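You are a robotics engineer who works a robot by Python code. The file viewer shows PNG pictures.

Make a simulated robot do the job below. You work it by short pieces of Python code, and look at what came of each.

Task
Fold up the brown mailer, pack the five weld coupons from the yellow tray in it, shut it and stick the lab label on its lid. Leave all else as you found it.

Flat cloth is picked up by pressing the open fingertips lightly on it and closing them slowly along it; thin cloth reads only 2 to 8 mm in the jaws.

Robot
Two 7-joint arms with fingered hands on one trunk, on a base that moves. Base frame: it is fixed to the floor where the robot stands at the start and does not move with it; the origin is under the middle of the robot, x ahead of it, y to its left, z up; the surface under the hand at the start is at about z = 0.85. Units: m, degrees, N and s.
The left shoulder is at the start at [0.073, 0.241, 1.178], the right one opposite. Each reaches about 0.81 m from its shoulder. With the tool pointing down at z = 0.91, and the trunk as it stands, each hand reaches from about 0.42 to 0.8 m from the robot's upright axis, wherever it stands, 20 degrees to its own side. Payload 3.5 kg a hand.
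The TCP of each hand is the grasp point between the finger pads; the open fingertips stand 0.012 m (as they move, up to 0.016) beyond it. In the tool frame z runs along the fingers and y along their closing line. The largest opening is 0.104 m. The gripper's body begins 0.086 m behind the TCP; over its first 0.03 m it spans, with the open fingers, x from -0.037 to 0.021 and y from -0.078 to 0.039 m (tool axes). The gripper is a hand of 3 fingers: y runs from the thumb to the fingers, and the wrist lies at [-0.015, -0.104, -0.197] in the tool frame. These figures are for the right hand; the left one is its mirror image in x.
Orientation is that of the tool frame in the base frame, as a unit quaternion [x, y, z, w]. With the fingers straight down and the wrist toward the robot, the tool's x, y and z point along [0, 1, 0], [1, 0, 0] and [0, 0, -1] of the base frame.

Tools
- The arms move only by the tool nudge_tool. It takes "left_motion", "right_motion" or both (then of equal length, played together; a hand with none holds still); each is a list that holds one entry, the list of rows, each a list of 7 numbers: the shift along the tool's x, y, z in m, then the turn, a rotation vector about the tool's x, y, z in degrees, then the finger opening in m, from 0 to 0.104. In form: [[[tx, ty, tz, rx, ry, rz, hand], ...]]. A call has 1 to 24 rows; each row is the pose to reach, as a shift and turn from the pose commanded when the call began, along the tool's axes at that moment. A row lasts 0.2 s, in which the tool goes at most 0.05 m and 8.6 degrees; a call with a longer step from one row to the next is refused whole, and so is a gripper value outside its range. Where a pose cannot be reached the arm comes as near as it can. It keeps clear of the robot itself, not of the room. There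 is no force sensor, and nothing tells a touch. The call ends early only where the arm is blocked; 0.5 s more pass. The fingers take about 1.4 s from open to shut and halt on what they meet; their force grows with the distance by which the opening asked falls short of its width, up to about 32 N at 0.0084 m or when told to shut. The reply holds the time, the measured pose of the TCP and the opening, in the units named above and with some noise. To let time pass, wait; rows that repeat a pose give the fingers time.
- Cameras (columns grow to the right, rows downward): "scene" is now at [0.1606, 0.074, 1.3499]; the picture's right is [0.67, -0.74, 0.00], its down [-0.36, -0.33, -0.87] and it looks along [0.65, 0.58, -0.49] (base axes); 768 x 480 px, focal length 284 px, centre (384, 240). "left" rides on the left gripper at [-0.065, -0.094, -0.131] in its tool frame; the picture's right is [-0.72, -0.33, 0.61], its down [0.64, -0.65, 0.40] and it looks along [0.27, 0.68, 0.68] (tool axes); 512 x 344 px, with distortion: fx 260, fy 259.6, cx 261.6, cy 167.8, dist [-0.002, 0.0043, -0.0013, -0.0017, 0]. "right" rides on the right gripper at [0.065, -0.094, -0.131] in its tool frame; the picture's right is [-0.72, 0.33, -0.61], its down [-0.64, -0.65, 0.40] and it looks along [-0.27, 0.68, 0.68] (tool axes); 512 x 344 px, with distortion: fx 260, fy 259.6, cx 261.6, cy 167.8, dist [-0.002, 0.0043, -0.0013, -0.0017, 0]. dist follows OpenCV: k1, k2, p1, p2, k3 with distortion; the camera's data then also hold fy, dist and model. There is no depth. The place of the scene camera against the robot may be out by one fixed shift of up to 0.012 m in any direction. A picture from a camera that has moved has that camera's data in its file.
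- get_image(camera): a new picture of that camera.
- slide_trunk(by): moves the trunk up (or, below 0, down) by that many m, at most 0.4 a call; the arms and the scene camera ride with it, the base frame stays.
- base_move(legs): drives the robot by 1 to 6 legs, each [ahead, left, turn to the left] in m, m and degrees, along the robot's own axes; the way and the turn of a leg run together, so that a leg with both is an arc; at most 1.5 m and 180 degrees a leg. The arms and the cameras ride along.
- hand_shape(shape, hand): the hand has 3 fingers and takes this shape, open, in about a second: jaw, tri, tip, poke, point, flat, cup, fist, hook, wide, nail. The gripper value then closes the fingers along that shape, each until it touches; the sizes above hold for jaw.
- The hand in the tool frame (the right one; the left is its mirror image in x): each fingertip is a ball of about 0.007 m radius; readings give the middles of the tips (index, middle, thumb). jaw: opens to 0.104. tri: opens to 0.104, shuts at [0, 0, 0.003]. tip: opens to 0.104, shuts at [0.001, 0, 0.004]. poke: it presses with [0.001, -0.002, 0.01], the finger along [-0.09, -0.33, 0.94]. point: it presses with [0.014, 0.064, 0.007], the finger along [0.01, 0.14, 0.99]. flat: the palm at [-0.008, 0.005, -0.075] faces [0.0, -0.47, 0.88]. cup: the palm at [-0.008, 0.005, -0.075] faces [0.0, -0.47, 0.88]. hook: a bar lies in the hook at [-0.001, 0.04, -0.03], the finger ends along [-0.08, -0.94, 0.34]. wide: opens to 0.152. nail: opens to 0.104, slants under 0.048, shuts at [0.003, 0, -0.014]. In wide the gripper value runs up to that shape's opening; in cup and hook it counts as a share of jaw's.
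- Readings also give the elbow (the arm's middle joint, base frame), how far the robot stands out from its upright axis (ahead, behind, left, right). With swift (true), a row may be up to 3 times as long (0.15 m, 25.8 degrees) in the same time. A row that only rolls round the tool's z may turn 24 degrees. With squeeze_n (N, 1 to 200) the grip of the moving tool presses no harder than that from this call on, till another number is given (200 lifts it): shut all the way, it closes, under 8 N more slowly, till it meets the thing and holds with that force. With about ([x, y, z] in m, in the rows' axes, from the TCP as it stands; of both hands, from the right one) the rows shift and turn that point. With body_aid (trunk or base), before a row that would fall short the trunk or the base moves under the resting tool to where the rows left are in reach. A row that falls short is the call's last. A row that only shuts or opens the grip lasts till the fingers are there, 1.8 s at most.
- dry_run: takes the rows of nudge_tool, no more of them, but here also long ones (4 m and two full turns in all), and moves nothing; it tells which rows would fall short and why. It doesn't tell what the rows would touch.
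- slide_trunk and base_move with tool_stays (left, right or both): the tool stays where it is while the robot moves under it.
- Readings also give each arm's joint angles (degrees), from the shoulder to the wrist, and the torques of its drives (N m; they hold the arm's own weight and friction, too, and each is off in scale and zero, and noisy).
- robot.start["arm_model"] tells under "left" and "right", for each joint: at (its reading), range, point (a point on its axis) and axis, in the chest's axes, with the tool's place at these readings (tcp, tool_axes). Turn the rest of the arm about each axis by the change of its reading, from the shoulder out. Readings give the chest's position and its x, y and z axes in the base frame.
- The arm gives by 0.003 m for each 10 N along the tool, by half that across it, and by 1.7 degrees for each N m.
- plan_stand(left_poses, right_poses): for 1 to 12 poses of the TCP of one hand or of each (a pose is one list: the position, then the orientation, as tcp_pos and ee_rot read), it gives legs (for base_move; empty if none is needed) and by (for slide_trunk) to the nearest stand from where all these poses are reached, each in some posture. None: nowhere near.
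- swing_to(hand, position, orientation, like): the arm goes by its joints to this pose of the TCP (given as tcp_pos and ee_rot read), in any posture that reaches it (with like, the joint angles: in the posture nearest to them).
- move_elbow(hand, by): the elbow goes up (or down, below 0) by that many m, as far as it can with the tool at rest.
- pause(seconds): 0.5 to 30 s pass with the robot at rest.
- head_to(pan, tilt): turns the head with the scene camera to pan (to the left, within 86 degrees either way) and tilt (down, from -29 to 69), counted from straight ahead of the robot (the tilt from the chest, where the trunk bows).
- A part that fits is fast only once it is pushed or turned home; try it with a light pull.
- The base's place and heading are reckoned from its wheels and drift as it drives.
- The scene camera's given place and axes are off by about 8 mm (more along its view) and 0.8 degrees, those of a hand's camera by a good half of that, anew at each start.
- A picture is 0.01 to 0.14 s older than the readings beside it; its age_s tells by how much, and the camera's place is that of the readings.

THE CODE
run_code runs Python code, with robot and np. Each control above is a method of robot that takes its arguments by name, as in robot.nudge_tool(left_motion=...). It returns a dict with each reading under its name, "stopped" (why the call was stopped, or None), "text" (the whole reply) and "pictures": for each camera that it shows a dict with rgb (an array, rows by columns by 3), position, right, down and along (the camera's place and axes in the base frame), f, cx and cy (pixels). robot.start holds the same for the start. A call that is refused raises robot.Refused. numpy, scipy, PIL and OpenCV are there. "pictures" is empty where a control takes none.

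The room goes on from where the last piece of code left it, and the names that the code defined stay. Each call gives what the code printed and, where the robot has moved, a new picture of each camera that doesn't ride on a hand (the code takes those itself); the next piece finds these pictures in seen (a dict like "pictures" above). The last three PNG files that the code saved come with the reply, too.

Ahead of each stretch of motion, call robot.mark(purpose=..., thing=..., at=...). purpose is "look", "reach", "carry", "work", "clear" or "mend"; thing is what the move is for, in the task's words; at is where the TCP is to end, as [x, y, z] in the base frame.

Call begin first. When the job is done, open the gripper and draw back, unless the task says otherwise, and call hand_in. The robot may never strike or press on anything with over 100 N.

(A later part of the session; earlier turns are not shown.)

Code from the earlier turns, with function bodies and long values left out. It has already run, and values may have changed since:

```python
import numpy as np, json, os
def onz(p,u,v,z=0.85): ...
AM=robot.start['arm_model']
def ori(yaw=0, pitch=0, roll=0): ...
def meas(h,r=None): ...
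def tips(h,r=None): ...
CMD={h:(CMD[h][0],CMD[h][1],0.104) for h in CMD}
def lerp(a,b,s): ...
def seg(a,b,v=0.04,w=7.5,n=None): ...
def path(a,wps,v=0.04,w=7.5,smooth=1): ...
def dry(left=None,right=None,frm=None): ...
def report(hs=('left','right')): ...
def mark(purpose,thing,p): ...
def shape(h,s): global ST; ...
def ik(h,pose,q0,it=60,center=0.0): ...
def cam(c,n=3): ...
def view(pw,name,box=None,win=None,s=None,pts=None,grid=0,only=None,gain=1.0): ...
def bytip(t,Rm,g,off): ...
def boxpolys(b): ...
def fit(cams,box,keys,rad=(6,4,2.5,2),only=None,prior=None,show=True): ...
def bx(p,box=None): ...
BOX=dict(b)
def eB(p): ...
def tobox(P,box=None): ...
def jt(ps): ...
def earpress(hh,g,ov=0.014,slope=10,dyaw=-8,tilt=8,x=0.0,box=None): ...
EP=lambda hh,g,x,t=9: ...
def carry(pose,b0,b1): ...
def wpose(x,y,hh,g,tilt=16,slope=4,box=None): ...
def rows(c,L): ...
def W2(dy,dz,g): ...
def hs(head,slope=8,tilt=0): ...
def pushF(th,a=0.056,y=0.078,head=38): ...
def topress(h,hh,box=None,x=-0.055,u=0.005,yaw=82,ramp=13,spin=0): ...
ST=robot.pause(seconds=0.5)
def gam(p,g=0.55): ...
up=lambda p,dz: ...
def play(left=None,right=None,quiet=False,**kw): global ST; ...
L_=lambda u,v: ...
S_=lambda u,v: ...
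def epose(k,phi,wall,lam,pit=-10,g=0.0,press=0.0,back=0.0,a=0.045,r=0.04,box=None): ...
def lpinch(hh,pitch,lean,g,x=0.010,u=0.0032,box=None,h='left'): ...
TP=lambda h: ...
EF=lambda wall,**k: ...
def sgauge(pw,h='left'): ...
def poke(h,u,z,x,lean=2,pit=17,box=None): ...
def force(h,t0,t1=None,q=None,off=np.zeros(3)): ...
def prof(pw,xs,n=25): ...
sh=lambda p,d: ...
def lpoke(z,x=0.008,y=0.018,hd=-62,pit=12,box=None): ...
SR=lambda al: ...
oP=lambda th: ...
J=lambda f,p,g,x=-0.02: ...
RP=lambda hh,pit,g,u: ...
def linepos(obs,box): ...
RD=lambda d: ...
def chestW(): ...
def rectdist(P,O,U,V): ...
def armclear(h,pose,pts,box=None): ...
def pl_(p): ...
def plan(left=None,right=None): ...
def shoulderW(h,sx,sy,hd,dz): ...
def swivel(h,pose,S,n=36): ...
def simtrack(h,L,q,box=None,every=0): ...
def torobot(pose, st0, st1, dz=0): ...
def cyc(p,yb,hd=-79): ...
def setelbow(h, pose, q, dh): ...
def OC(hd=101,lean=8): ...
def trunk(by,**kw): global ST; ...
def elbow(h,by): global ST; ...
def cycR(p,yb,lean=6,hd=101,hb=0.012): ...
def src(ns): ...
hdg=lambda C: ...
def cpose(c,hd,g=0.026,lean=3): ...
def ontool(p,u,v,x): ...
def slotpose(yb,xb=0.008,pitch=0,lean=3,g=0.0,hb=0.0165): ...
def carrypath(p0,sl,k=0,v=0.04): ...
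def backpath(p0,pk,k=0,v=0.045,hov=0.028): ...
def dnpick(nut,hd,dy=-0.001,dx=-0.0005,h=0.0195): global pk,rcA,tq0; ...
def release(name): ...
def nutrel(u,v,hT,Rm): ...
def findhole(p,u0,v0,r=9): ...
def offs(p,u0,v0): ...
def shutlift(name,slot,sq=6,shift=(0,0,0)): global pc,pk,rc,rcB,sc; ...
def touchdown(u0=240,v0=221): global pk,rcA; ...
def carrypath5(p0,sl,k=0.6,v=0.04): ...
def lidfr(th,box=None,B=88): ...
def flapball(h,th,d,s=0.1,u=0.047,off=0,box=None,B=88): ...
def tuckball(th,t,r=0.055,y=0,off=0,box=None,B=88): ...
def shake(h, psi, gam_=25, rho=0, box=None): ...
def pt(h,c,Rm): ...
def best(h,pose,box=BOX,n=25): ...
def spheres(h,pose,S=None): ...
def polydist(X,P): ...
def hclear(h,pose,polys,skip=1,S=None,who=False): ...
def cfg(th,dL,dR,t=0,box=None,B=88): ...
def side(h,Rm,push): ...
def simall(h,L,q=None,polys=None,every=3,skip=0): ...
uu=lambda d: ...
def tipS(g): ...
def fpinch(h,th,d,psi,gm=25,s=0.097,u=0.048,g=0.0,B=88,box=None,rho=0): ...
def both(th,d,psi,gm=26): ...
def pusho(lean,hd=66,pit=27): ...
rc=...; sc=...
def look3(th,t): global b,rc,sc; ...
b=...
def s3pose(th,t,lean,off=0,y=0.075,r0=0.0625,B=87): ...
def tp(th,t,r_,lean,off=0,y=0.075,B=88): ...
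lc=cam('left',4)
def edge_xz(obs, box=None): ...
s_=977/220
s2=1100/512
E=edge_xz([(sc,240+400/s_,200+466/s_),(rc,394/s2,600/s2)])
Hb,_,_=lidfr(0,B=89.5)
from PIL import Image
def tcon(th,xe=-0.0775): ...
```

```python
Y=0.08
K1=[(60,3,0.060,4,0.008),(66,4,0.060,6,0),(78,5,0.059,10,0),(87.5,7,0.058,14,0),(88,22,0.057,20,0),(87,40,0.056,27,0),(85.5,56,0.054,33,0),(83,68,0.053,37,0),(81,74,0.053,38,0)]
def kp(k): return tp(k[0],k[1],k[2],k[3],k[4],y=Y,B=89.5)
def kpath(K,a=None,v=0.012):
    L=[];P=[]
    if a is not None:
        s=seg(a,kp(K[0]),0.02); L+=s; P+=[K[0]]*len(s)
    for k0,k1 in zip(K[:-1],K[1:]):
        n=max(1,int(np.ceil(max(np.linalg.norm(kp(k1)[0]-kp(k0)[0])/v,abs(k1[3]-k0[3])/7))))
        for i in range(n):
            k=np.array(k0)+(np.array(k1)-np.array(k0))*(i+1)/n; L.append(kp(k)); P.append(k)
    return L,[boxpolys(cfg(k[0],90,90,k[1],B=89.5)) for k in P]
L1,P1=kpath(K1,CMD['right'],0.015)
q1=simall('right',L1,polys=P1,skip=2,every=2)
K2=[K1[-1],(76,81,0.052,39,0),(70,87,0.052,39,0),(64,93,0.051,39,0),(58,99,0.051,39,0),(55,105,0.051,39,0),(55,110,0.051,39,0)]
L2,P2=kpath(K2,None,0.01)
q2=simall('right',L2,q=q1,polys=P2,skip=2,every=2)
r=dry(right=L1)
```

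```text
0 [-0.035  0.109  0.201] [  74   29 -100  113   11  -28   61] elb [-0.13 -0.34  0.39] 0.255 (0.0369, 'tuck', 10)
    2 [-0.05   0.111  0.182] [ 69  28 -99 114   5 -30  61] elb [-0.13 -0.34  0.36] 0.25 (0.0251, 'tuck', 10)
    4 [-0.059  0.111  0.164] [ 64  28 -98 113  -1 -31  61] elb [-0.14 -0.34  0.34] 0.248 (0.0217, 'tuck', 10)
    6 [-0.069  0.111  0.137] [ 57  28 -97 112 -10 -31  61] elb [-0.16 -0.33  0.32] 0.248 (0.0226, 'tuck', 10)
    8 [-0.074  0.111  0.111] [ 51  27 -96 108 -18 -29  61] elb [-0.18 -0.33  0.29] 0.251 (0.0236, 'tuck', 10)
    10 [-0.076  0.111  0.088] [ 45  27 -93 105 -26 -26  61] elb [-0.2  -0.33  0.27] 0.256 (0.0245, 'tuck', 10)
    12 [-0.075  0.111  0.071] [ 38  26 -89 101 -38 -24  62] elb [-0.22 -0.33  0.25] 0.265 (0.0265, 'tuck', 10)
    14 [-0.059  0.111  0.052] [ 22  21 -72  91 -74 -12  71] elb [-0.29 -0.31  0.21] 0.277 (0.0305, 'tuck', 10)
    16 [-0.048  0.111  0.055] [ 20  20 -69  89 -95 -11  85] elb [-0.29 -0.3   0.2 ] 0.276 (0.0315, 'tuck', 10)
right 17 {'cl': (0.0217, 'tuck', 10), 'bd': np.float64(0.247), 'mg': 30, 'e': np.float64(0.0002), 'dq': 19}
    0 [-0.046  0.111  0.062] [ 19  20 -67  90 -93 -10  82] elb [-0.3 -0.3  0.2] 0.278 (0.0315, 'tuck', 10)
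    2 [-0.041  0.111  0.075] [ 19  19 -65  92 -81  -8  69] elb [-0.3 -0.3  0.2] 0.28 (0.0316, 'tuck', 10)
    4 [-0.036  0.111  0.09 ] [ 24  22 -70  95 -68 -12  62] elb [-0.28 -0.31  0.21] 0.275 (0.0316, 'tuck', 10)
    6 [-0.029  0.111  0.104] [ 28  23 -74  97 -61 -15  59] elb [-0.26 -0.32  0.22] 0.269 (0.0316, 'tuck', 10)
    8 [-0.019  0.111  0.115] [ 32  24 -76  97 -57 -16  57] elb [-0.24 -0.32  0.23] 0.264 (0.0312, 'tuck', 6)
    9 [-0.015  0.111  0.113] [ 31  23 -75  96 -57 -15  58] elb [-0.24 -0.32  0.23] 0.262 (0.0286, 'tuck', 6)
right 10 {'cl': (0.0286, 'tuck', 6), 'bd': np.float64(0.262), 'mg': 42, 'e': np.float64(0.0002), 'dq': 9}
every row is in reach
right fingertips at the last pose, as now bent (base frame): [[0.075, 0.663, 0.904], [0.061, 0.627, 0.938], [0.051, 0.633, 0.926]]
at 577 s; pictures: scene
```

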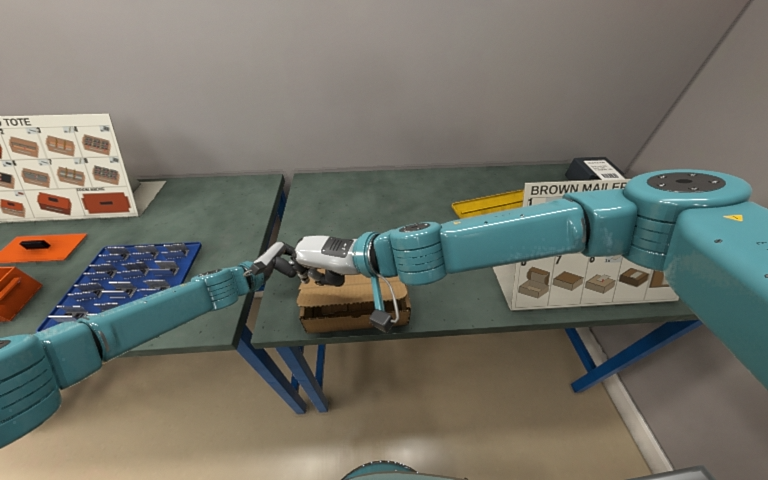

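```python
tq0=np.array(ST['right_joint torques']); tqL0=np.array(ST['left_joint torques'])
mark('work','tuck flap of the mailer',L1[-1][0])
play(right=L1)
print(force('left',tqL0))
look3(81,74)
```

```text
right tcp [-0.0515  0.1132  0.0577] err mm [-3.9  1.9  2.3] rot [0.1 0.2 0.1] g 0.0 q [22.3, 20.4, -72.4, 89.2, -90.2, -13.5, 83.4]
   tips tool [[0.0021, -0.0015, 0.002], [-0.0093, -0.0034, -0.0469], [0.0061, -0.0037, -0.0405]] 
   tips W [[-0.0516, 0.1136, 0.0545], [-0.0771, 0.0869, 0.0886], [-0.0838, 0.0956, 0.076]] tq [6.01, 0.98, 4.66, 3.4, 0.07, -1.57, -0.15] elb [-0.29 -0.31  0.21]
(array([-3.5, -0.8, -0.6]), array([ 0.4,  0. , -0.6,  0.1,  0. , -0.1,  0.1]))
{'x': 0.0607, 'y': 0.0303, 'yaw': -0.3, 'lid': 87.5, 'tuck': 43.1} n [378, 39] med 0.4
ball r 0.0509 off 0.0069 y 0.0828
at 580 s; pictures: scene, s.png, r.png
```

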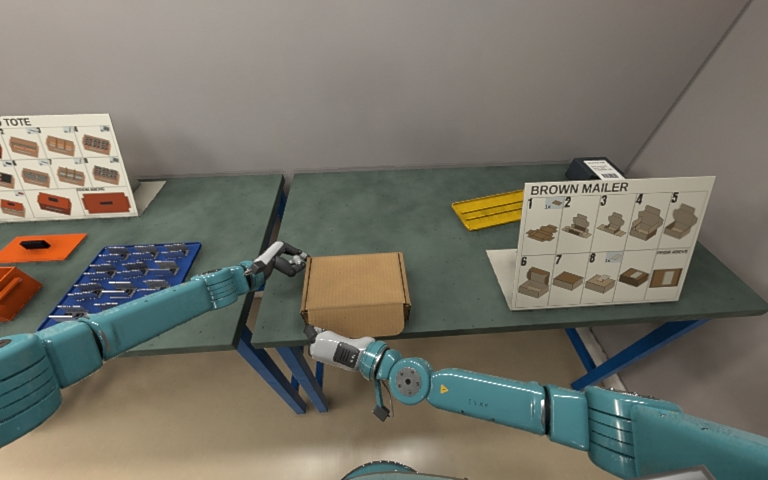

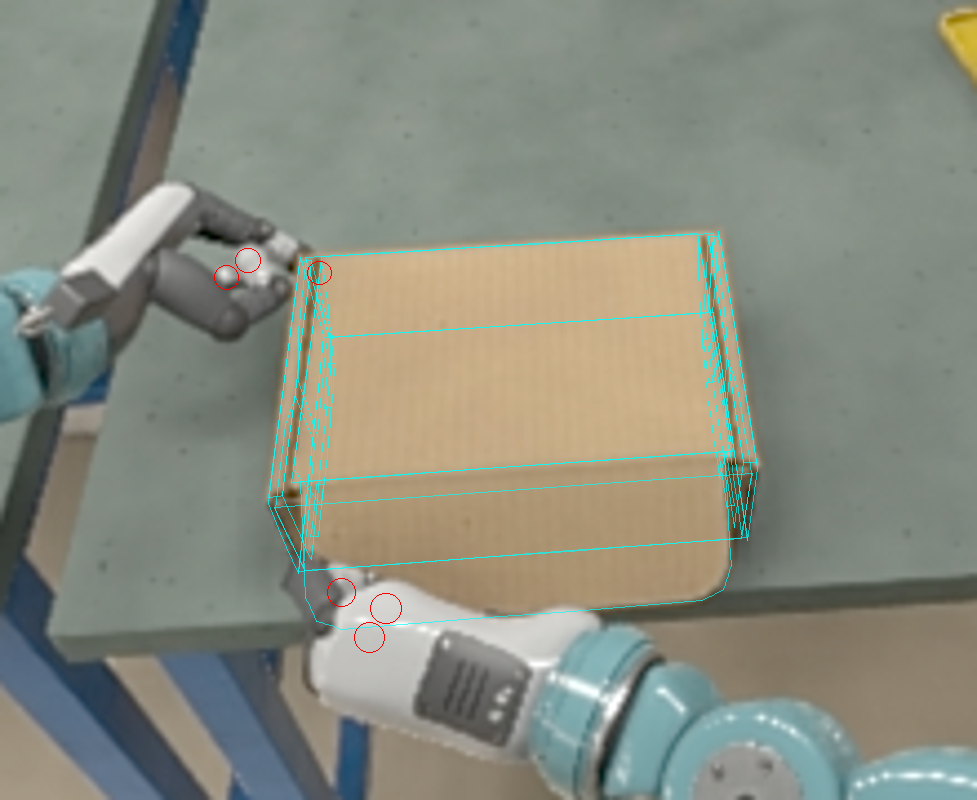

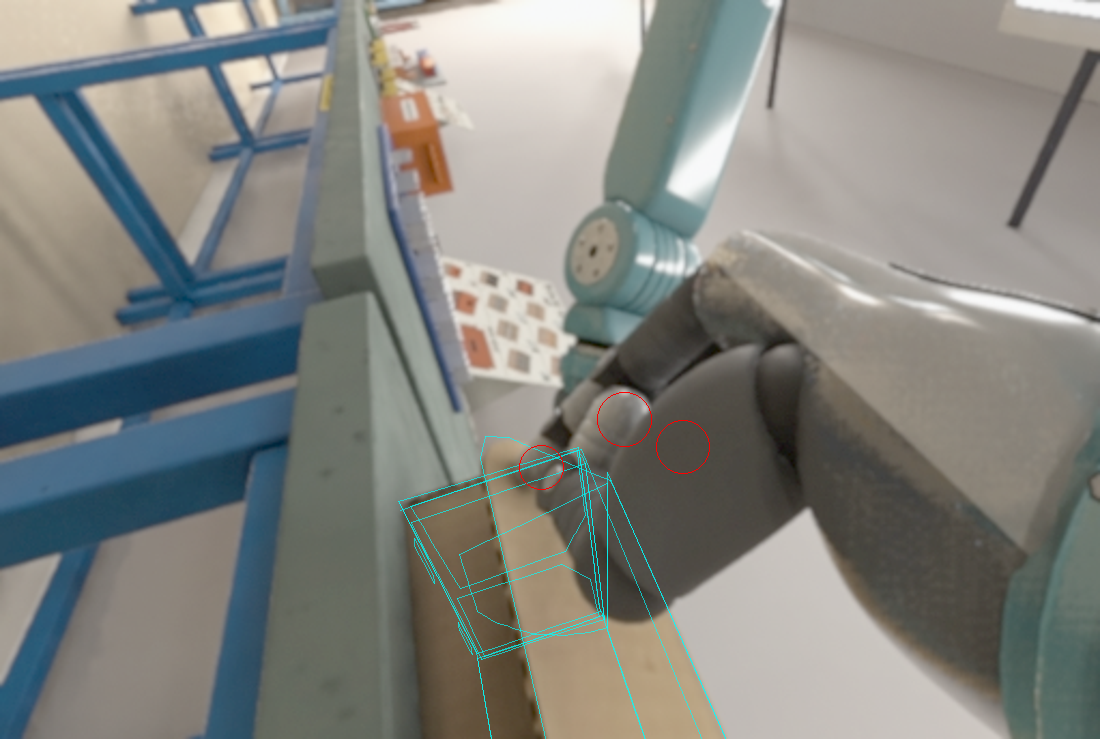

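```python
report(['left']); lc=cam('left',4)
b2=fit([sc,rc,lc],b,['x','y','yaw','lid','tuck','F','B'],rad=(4,2.5,2))
view(gam(lc,0.5),'l.png',b2,pts=list(tips('left')))
view(gam(rc,0.45),'r.png',None,win=(160,170,360,344))
print(tobox(tips('left'),b2),tobox(tips('right'),b2)); print(force('right',tq0))
```

```text
left tcp [0.1374 0.1429 0.0543] err mm [1.7 1.3 1.2] rot [ 0.1 -0.1  0.3] g 0.0 q [53.6, 29.7, -86.0, 57.2, 3.7, 8.1, 127.2]
   tips tool [[-0.0003, 0.0047, 0.0041], [0.0088, -0.0043, -0.0468], [-0.0063, -0.0033, -0.041]] 
   tips W [[0.1426, 0.1402, 0.0522], [0.1259, 0.185, 0.074], [0.1291, 0.1719, 0.083]] tq [10.79, 1.44, 3.07, 2.57, -0.15, 0.96, -0.09] elb [-0.21  0.38  0.31]
{'x': 0.0609, 'y': 0.0305, 'yaw': 0.1, 'lid': 87.4, 'tuck': 42.9, 'F': 82.3, 'B': 89.7} n [383, 41, 19] med 0.44
[[0.08179717 0.10959955 0.05219584]
 [0.06514465 0.15433754 0.07400927]
 [0.0683317  0.14125496 0.08302807]] [[-0.11246726  0.08326058  0.05447211]
 [-0.13793531  0.056585    0.08859793]
 [-0.14467691  0.06524458  0.07603718]]
(array([-10.8,  -9.7,   6.8]), array([ 1.1,  0.6, -0.1,  0.2, -0.3,  2.5,  0.3]))
at 580 s; pictures: l.png, r.png
```

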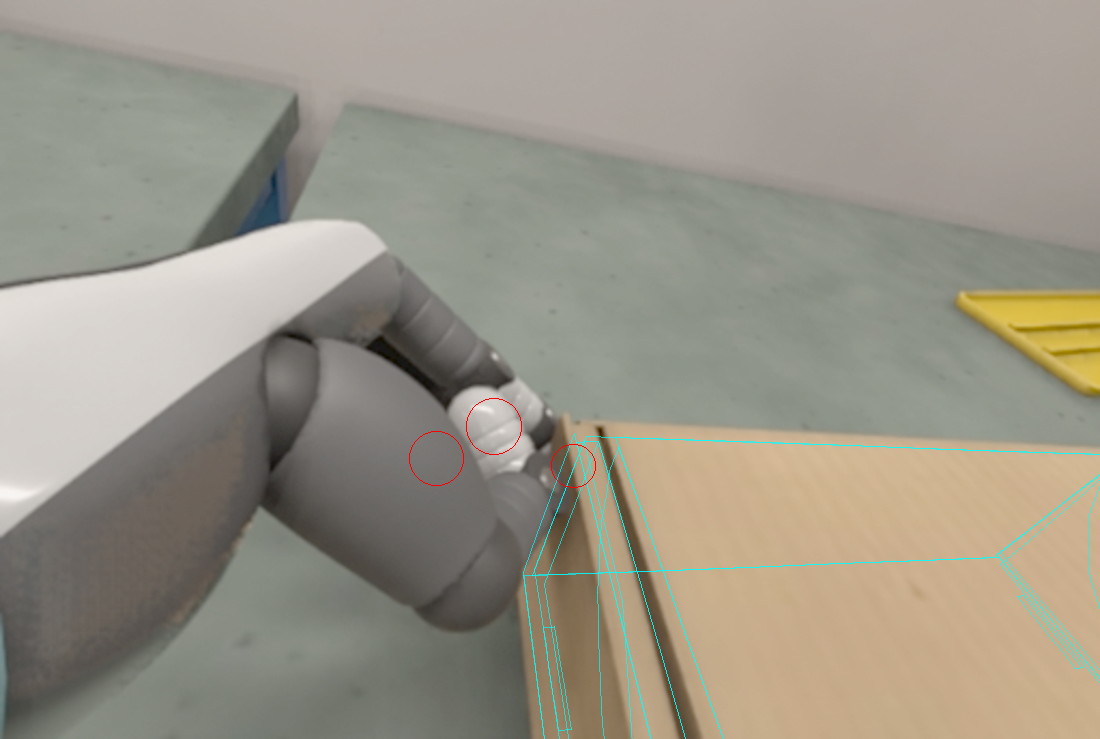

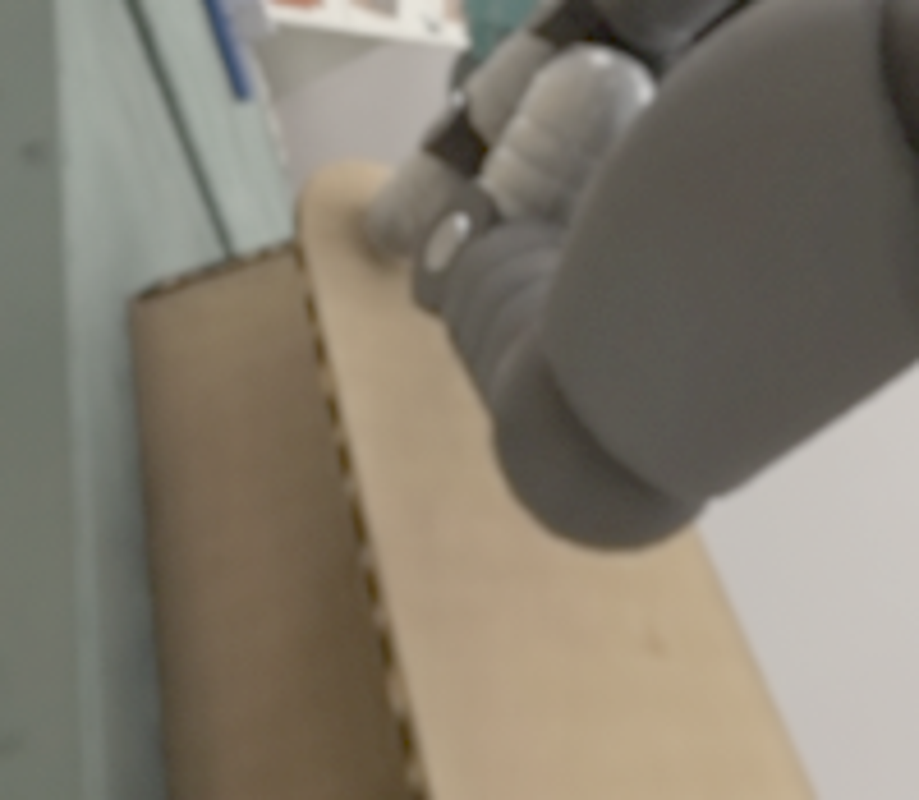

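```python
BOX.update(x=0.0615,y=0.0305,yaw=0.1); Y=0.083
K2=[(86,50,0.051,38,-0.005),(84,62,0.050,39,-0.005),(81,72,0.049,39,-0.005),(76,81,0.048,39,-0.005),(71,87,0.047,39,-0.005)]
L2,P2=kpath(K2,CMD['right'],0.008)
print(np.round([tobox(p[0]) for p in [CMD['right']]+L2],4))
simall('right',L2,polys=P2,skip=2,every=0)
mark('work','tuck flap of the mailer',L2[-1][0])
play(right=L2); report(['left'])
look3(73,84)
```

```text
[[-0.109   0.0809  0.0554]
 [-0.1078  0.0809  0.0531]
 [-0.1003  0.0809  0.0529]
 [-0.0971  0.0809  0.0552]
 [-0.0938  0.0809  0.0578]
 [-0.091   0.0809  0.0636]
 [-0.0879  0.0809  0.0694]
 [-0.0857  0.0809  0.0757]
 [-0.0832  0.0809  0.082 ]]
right 8 {'cl': (0.0233, 'tuck', 10), 'bd': np.float64(0.266), 'mg': 43, 'e': np.float64(0.0002), 'dq': 6}
right tcp [-0.0254  0.112   0.0817] err mm [-3.6  0.7 -0.3] rot [0.2 0.2 0.4] g 0.0 q [24.5, 20.5, -69.5, 90.7, -79.2, -10.4, 73.3]
   tips tool [[0.0039, -0.0091, -0.0013], [-0.0093, -0.0034, -0.0469], [0.0061, -0.0037, -0.0405]] 
   tips W [[-0.0291, 0.1056, 0.0749], [-0.0515, 0.0857, 0.1121], [-0.0581, 0.0943, 0.0994]] tq [6.18, 0.09, 4.43, 4.59, -0.09, -1.4, -0.1] elb [-0.27 -0.3   0.21]
left tcp [0.138  0.1445 0.0536] err mm [2.3 2.8 0.5] rot [ 0.2 -0.2  0.3] g 0.0 q [53.5, 29.7, -86.0, 57.1, 3.7, 8.0, 127.2]
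   tips tool [[-0.0015, 0.0006, 0.0031], [0.0088, -0.0043, -0.0468], [-0.0063, -0.0033, -0.041]] 
   tips W [[0.1392, 0.1413, 0.053], [0.1264, 0.1865, 0.0733], [0.1297, 0.1734, 0.0823]] tq [11.05, 0.8, 2.69, 3.17, -0.15, 1.55, 0.0] elb [-0.21  0.38  0.31]
{'x': 0.0666, 'y': 0.0279, 'yaw': 2.7, 'lid': 72.8, 'tuck': 79.6} n [277, 21] med 0.55
ball r 0.052 off 0.0051 y 0.0822
at 583 s; pictures: scene, s.png, r.png
```

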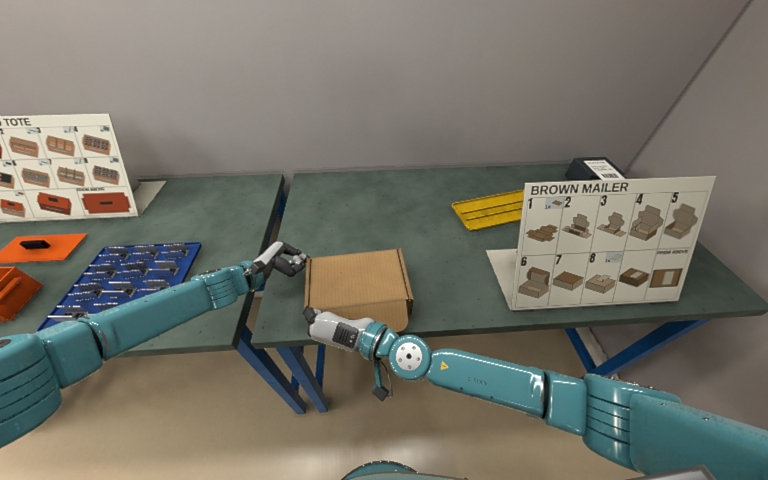

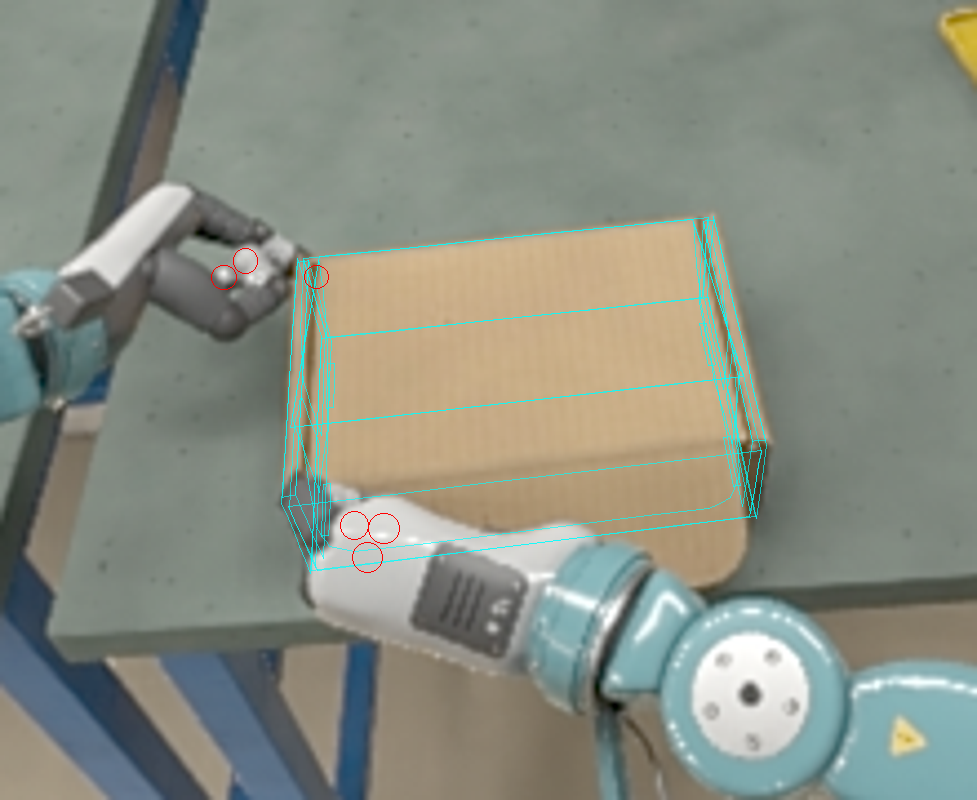

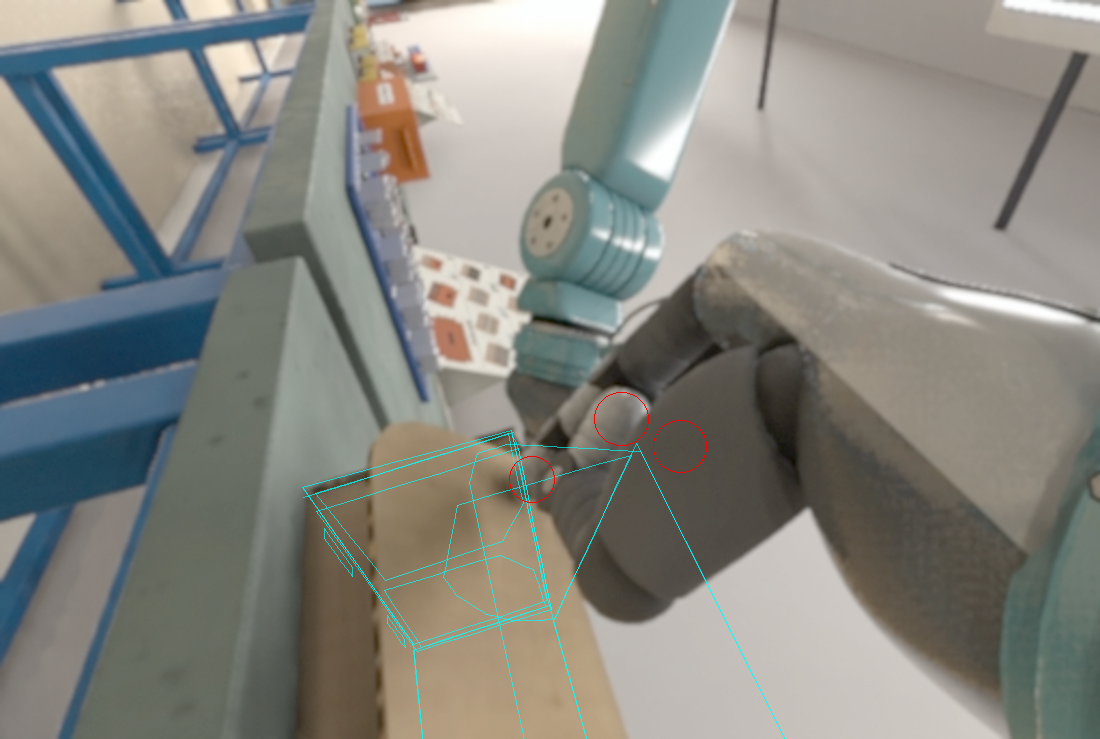

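```python
BOX.update(x=0.0666,y=0.0279,yaw=2.7)
look3(86,50); print(force('right',tq0), force('left',tqL0))
lc=cam('left',4); view(gam(lc,0.5),'l.png',b,pts=list(tips('left')))
```

```text
{'x': 0.0652, 'y': 0.0271, 'yaw': 3.5, 'lid': 88.4, 'tuck': 40.2} n [347, 46] med 0.42
ball r 0.0187 off 0.0083 y 0.0841
(array([-12.3,  -9.2,   7.6]), array([ 1.1,  0.6, -0. , -0.1, -0.1,  2.7,  0.3])) (array([-5.1, -1.3,  0.7]), array([ 0.1,  0.1, -0.2,  0.2,  0. , -0.3,  0. ]))
at 583 s; pictures: s.png, r.png, l.png
```

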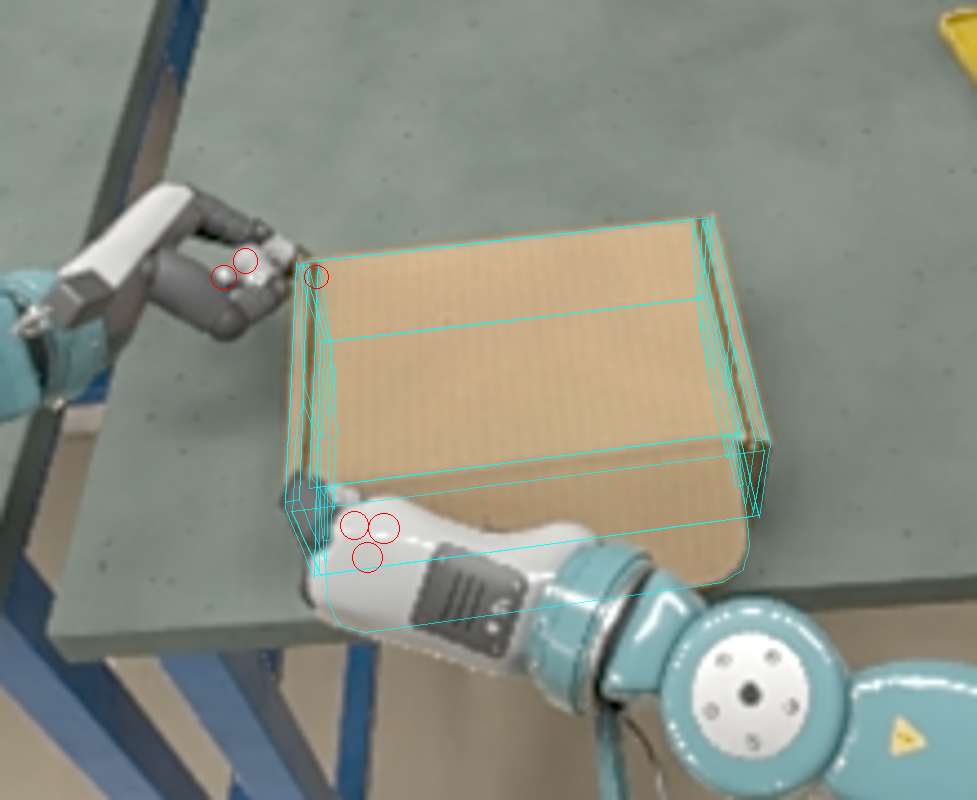

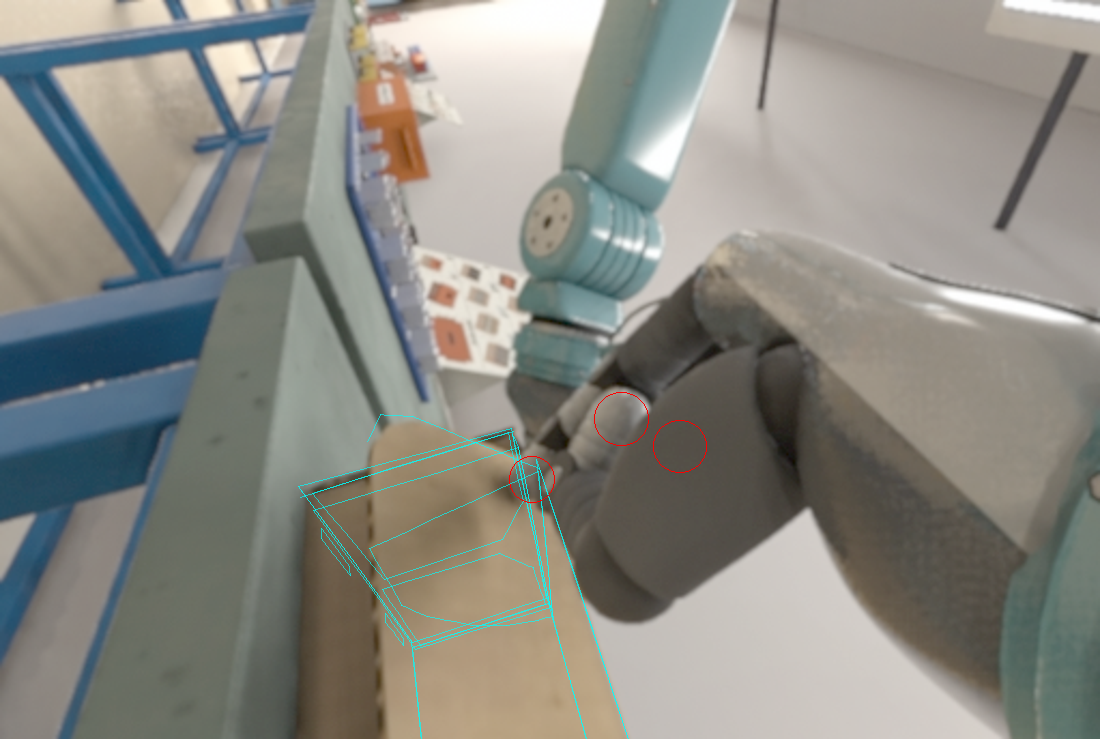

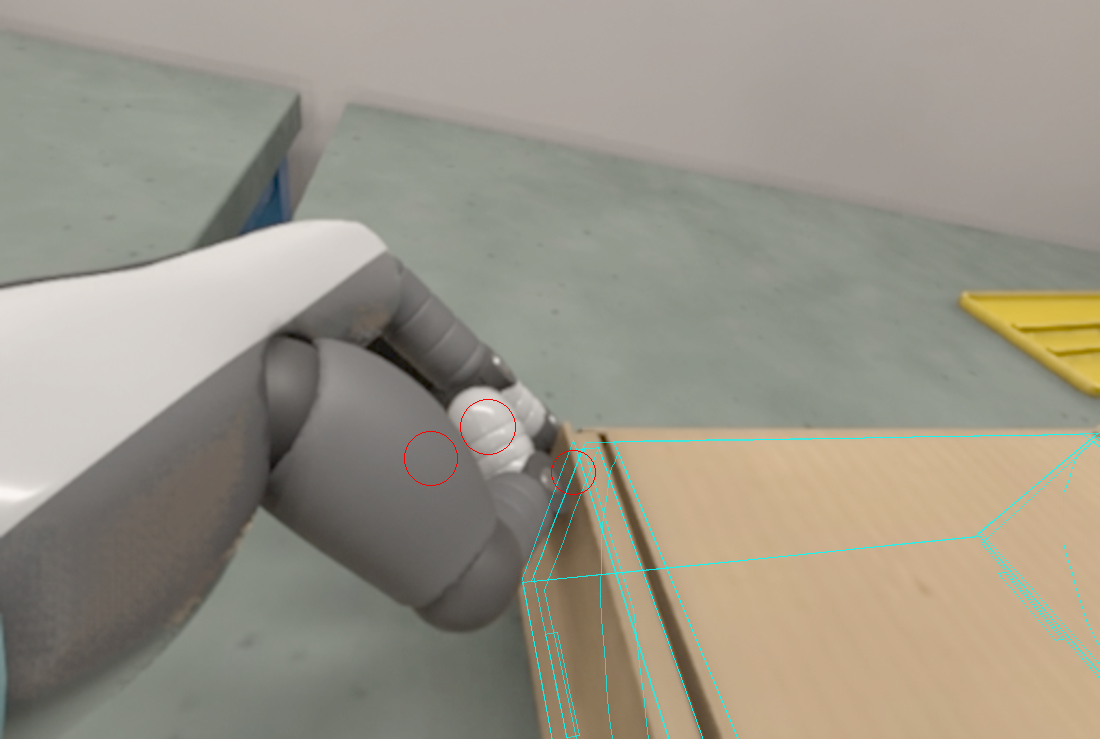

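```python
src(['spheres','tipS','postures','ik','shape','bytip','armclear','fpinch','swing'])
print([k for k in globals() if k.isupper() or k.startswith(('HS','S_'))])
print(AM['right']['range'])
```

```text
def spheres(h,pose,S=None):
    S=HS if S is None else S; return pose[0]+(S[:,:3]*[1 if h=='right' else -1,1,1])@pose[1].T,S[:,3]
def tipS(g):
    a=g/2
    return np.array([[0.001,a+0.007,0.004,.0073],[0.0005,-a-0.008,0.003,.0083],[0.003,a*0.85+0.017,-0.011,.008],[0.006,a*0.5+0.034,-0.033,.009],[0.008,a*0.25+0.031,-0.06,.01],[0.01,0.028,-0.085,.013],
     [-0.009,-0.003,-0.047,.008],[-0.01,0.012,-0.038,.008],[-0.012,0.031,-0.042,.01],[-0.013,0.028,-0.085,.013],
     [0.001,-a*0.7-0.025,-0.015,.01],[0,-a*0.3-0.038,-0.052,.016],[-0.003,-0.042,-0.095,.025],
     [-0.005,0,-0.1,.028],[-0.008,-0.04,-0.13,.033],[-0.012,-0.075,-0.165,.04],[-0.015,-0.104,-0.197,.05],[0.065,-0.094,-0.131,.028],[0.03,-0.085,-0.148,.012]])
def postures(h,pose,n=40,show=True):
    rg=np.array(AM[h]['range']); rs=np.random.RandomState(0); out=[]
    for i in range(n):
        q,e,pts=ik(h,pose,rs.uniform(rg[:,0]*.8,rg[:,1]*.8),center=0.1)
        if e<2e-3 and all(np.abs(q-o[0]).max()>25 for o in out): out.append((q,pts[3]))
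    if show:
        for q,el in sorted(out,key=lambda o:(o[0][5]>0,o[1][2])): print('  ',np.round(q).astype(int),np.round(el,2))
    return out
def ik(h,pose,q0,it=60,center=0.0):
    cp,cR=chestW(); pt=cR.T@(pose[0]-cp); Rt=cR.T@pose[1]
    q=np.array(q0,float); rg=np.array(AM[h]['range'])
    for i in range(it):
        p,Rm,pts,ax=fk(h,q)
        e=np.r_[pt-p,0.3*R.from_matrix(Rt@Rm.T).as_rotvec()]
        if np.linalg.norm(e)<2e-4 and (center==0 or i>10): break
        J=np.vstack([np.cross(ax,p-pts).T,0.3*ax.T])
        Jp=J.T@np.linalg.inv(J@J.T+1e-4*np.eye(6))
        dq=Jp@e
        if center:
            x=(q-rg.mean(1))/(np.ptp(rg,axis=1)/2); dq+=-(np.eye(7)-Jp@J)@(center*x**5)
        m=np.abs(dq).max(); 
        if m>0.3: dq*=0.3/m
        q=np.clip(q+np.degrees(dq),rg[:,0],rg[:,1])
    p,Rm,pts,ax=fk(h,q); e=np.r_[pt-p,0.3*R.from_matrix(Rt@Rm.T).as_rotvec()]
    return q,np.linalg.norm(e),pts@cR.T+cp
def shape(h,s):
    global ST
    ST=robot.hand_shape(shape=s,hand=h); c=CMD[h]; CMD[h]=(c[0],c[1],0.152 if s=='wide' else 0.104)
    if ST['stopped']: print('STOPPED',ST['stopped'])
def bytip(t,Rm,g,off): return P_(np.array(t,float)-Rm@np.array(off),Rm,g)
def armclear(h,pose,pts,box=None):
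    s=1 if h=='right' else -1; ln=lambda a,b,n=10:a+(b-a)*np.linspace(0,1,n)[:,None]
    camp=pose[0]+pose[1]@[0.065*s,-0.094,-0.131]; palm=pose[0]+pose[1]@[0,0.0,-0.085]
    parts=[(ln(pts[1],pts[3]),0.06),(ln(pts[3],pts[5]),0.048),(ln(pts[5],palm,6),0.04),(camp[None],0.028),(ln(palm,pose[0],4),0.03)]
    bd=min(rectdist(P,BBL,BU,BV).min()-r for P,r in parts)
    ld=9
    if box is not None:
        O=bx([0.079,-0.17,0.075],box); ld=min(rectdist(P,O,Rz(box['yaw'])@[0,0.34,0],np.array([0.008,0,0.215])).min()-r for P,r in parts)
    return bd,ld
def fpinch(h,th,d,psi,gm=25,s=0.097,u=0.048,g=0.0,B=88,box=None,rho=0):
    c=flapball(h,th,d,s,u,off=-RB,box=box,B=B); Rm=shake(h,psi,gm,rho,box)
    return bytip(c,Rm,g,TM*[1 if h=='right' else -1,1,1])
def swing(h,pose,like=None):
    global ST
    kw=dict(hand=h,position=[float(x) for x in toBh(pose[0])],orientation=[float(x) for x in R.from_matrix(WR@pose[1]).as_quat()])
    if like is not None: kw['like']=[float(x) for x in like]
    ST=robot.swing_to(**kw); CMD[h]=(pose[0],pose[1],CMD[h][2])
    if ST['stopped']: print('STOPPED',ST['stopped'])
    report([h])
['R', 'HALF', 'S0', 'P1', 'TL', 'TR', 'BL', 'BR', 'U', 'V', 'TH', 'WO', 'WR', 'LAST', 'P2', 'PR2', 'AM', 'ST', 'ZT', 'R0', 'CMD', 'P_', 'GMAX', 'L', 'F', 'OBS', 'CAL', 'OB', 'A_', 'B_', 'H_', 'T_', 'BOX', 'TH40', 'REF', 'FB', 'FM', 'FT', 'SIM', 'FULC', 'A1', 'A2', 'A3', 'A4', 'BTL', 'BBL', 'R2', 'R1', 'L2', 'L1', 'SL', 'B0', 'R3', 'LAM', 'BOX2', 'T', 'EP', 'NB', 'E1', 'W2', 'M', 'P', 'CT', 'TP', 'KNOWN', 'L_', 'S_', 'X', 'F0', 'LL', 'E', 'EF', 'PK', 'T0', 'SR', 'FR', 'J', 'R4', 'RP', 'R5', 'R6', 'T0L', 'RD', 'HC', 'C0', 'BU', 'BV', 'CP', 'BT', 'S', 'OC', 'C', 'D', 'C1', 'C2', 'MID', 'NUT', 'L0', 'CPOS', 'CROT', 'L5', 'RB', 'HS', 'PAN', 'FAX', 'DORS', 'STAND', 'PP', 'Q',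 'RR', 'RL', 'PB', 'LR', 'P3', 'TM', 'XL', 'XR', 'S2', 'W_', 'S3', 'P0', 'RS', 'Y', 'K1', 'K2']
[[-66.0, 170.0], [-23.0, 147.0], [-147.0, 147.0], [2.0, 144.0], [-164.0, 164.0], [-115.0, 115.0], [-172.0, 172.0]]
at 583 s; pictures: none, as the robot has not moved
```

```python
BOX.update(x=0.0652,y=0.0271,yaw=3.5)
def THB(g): return np.array([0,-g/2-0.008,0.0025])
def jawp(x,z,g,pit,y=0.068,yaw=12,roll=12): return bytip(bx([x,y,z]),ori(BOX['yaw']+yaw,pit,roll),g,THB(g))
q0=np.array(ST['right_joint angles'])
for yaw,roll in((10,0),(10,12),(15,15),(20,20),(30,15)):
    print(yaw,roll)
    for a in((-0.15,0.085,0.104,30),(-0.07,0.086,0.08,30),(-0.07,0.086,0.08,12),(-0.13,0.08,0.08,8)):
        P=jawp(*a,yaw=yaw,roll=roll); q,e,pts=ik('right',P,q0,it=150,center=0.05); print('   ',a,np.round(q).astype(int),round(e,4),np.round(pts[3],2),np.round(pts[5],2))
```

```text
10 0
    (-0.15, 0.085, 0.104, 30) [ 15   4 -65 104 -43 -68  61] 0.0 [-0.32 -0.22  0.19] [-0.22  0.04  0.24]
    (-0.07, 0.086, 0.08, 30) [ 24   2 -62  93 -36 -62  63] 0.0 [-0.27 -0.21  0.21] [-0.15  0.04  0.23]
    (-0.07, 0.086, 0.08, 12) [ 38   1 -65  87  -8 -73  59] 0.0 [-0.21 -0.2   0.24] [-0.1   0.05  0.27]
    (-0.13, 0.08, 0.08, 8) [ 32   2 -66  96 -10 -81  58] 0.0 [-0.24 -0.21  0.22] [-0.15  0.05  0.27]
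10 12
    (-0.15, 0.085, 0.104, 30) [ 13   8 -61 107 -40 -60  69] 0.0 [-0.33 -0.24  0.19] [-0.21  0.01  0.23]
    (-0.07, 0.086, 0.08, 30) [ 22   6 -59  96 -33 -55  71] 0.0 [-0.28 -0.23  0.2 ] [-0.14  0.01  0.22]
    (-0.07, 0.086, 0.08, 12) [ 38   8 -65  91  -2 -64  66] 0.0 [-0.21 -0.24  0.24] [-0.09  0.02  0.26]
    (-0.13, 0.08, 0.08, 8) [ 32   9 -66 100  -3 -71  66] 0.0 [-0.23 -0.24  0.22] [-0.14  0.01  0.26]
15 15
    (-0.15, 0.085, 0.104, 30) [ 16  12 -62 108 -34 -55  71] 0.0 [-0.31 -0.26  0.19] [-0.2  -0.01  0.23]
    (-0.07, 0.086, 0.08, 30) [ 25  10 -61  96 -27 -49  73] 0.0 [-0.26 -0.25  0.21] [-0.13 -0.01  0.22]
    (-0.07, 0.086, 0.08, 12) [ 42  12 -69  91   5 -57  67] 0.0 [-0.19 -0.25  0.25] [-0.08  0.    0.26]
    (-0.13, 0.08, 0.08, 8) [ 36  13 -69 101   4 -65  67] 0.0 [-0.22 -0.26  0.24] [-0.13  0.    0.26]
20 20
    (-0.15, 0.085, 0.104, 30) [ 19  17 -64 108 -27 -49  75] 0.0 [-0.3  -0.29  0.2 ] [-0.19 -0.03  0.22]
    (-0.07, 0.086, 0.08, 30) [ 29  15 -63  96 -20 -42  77] 0.0 [-0.25 -0.28  0.22] [-0.12 -0.03  0.22]
    (-0.07, 0.086, 0.08, 12) [ 47  16 -74  90  13 -47  70] 0.0 [-0.18 -0.27  0.27] [-0.07 -0.02  0.25]
    (-0.13, 0.08, 0.08, 8) [ 41  18 -74 100  11 -55  69] 0.0 [-0.2  -0.28  0.25] [-0.11 -0.02  0.25]
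30 15
    (-0.15, 0.085, 0.104, 30) [ 28  20 -71 108 -19 -45  71] 0.0 [-0.26 -0.3   0.22] [-0.17 -0.04  0.23]
    (-0.07, 0.086, 0.08, 30) [ 38  19 -72  95 -13 -37  74] 0.0 [-0.21 -0.29  0.24] [-0.1  -0.03  0.22]
    (-0.07, 0.086, 0.08, 12) [ 55  16 -83  88  21 -42  64] 0.0 [-0.15 -0.27  0.3 ] [-0.06 -0.01  0.26]
    (-0.13, 0.08, 0.08, 8) [ 49  17 -81  98  19 -51  63] 0.0 [-0.17 -0.28  0.28] [-0.1  -0.01  0.26]
at 583 s; pictures: none, as the robot has not moved
```

```python
def jawp(x,z,g,pit,y=0.068,yaw=10,roll=10): return bytip(bx([x,y,z]),ori(BOX['yaw']+yaw,pit,roll),g,THB(g))
c=CMD['right']; H1=jawp(-0.165,0.16,0.104,28)
w1=(c[0]+[-0.03,0,0.025],lerp(c,H1,0.1)[1],c[2]); w2=(c[0]+[-0.035,0,0.07],lerp(c,H1,0.5)[1],c[2])
LR=path(c,[w1,w2,H1],0.03,7.5)
print(np.round(H1[0],3),len(LR))
simall('right',LR,polys=boxpolys(cfg(75,90,90,25,B=89.5)),every=3)
cl=CMD['left']; lu=(cl[0]+[0,0,0.010],cl[1],cl[2]); LL=[cl]*4+seg(cl,lu,n=3)
for th in(88,55): print(hclear('left',meas('left'),boxpolys(cfg(th,90,90,40,B=89.5)),skip=3,who=True),hclear('left',lu,boxpolys(cfg(th,90,90,40,B=89.5)),skip=3,who=True))
r=dry(LL,LR)
if 'every row' in r['text']:
    mark('mend','tuck flap of the mailer',H1[0]); play(LL,LR); shape('right','jaw')
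    look3(76,25); lc=cam('left',4); view(gam(lc,0.5),'l.png',b,pts=list(tips('left'))+list(tips('right'))); report(['right'])
```

```text
[-0.052  0.092  0.19 ] 11
    0 [-0.037  0.111  0.094] [ 26  22 -73  96 -63 -18  61] elb [-0.27 -0.31  0.22] 0.277 (-0.0089, 'tuck', 10)
    3 [-0.054  0.111  0.129] [ 25  21 -76 108 -46 -37  54] elb [-0.27 -0.31  0.21] 0.29 (0.0147, 'tuck', 0)
    6 [-0.056  0.107  0.16 ] [ 21  15 -71 115 -38 -55  54] elb [-0.29 -0.28  0.2 ] 0.299 (0.0448, 'tuck', 0)
    9 [-0.053  0.096  0.182] [ 18   8 -64 119 -34 -71  56] elb [-0.3  -0.24  0.19] 0.315 (0.0671, 'tuck', 0)
    10 [-0.052  0.092  0.19 ] [ 17   5 -62 120 -33 -76  57] elb [-0.31 -0.23  0.19] 0.321 (0.0745, 'tuck', 0)
right 11 {'cl': (-0.0089, 'tuck', 10), 'bd': np.float64(0.277), 'mg': 24, 'e': np.float64(0.0001), 'dq': 16}
(0.0162, 'oL', 10) (0.0177, 'oL', 10)
(0.0162, 'oL', 10) (0.0177, 'oL', 10)
every row is in reach
left fingertips at the last pose, as now bent (base frame): [[0.236, 0.755, 0.913], [0.208, 0.794, 0.933], [0.215, 0.783, 0.942]]
right fingertips at the last pose, as now bent (base frame): [[0.07, 0.64, 1.039], [0.068, 0.614, 1.079], [0.061, 0.628, 1.077]]
left tcp [0.1365 0.1424 0.0628] err mm [ 0.8  0.8 -0.3] rot [0.1 0.  0.2] g 0.0 q [54.7, 31.2, -87.1, 60.3, 4.1, 6.5, 127.9]
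   tips tool [[-0.0021, -0.0009, 0.003], [0.0088, -0.0043, -0.0468], [-0.0063, -0.0033, -0.041]] 
   tips W [[0.1362, 0.1387, 0.0628], [0.1251, 0.1845, 0.0825], [0.1283, 0.1714, 0.0915]] tq [12.92, 2.18, 4.26, 1.5, -0.06, 0.41, 0.0] elb [-0.21  0.39  0.31]
right tcp [-0.053   0.0922  0.1912] err mm [-1.   0.3  1.3] rot [-0.   0.2  0. ] g 0.0 q [17.0, 4.7, -61.6, 119.6, -32.2, -76.4, 56.8]
   tips tool [[0.003, -0.0024, 0.0024], [-0.0093, -0.0034, -0.0469], [0.0061, -0.0037, -0.0405]] 
   tips W [[-0.0548, 0.0954, 0.1885], [-0.0734, 0.0707, 0.2289], [-0.0746, 0.0871, 0.2258]] tq [3.72, -3.38, 0.56, 6.8, -0.54, 0.83, 0.14] elb [-0.31 -0.23  0.19]
{'x': 0.0597, 'y': 0.0263, 'yaw': 5.3, 'lid': 70.1, 'tuck': 27.9} n [280, 283] med 0.62
ball r -0.0137 off 0.0875 y 0.0834
right tcp [-0.0532  0.092   0.1907] err mm [-1.2  0.1  0.8] rot [-0.1  0.2  0.1] g 0.0949 q [16.9, 4.8, -61.7, 119.6, -32.3, -76.3, 56.8]
   tips tool [[0.0045, 0.0534, 0.003], [-0.0113, 0.051, 0.0051], [0.0, -0.0569, 0.0036]] 
   tips W [[-0.006, 0.104, 0.2133], [-0.0036, 0.0891, 0.2077], [-0.1017, 0.0855, 0.1615]] tq [4.48, -3.03, 0.82, 6.53, -0.51, 0.76, 0.11] elb [-0.31 -0.23  0.19]
at 586 s; pictures: scene, s.png, r.png, l.png
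```

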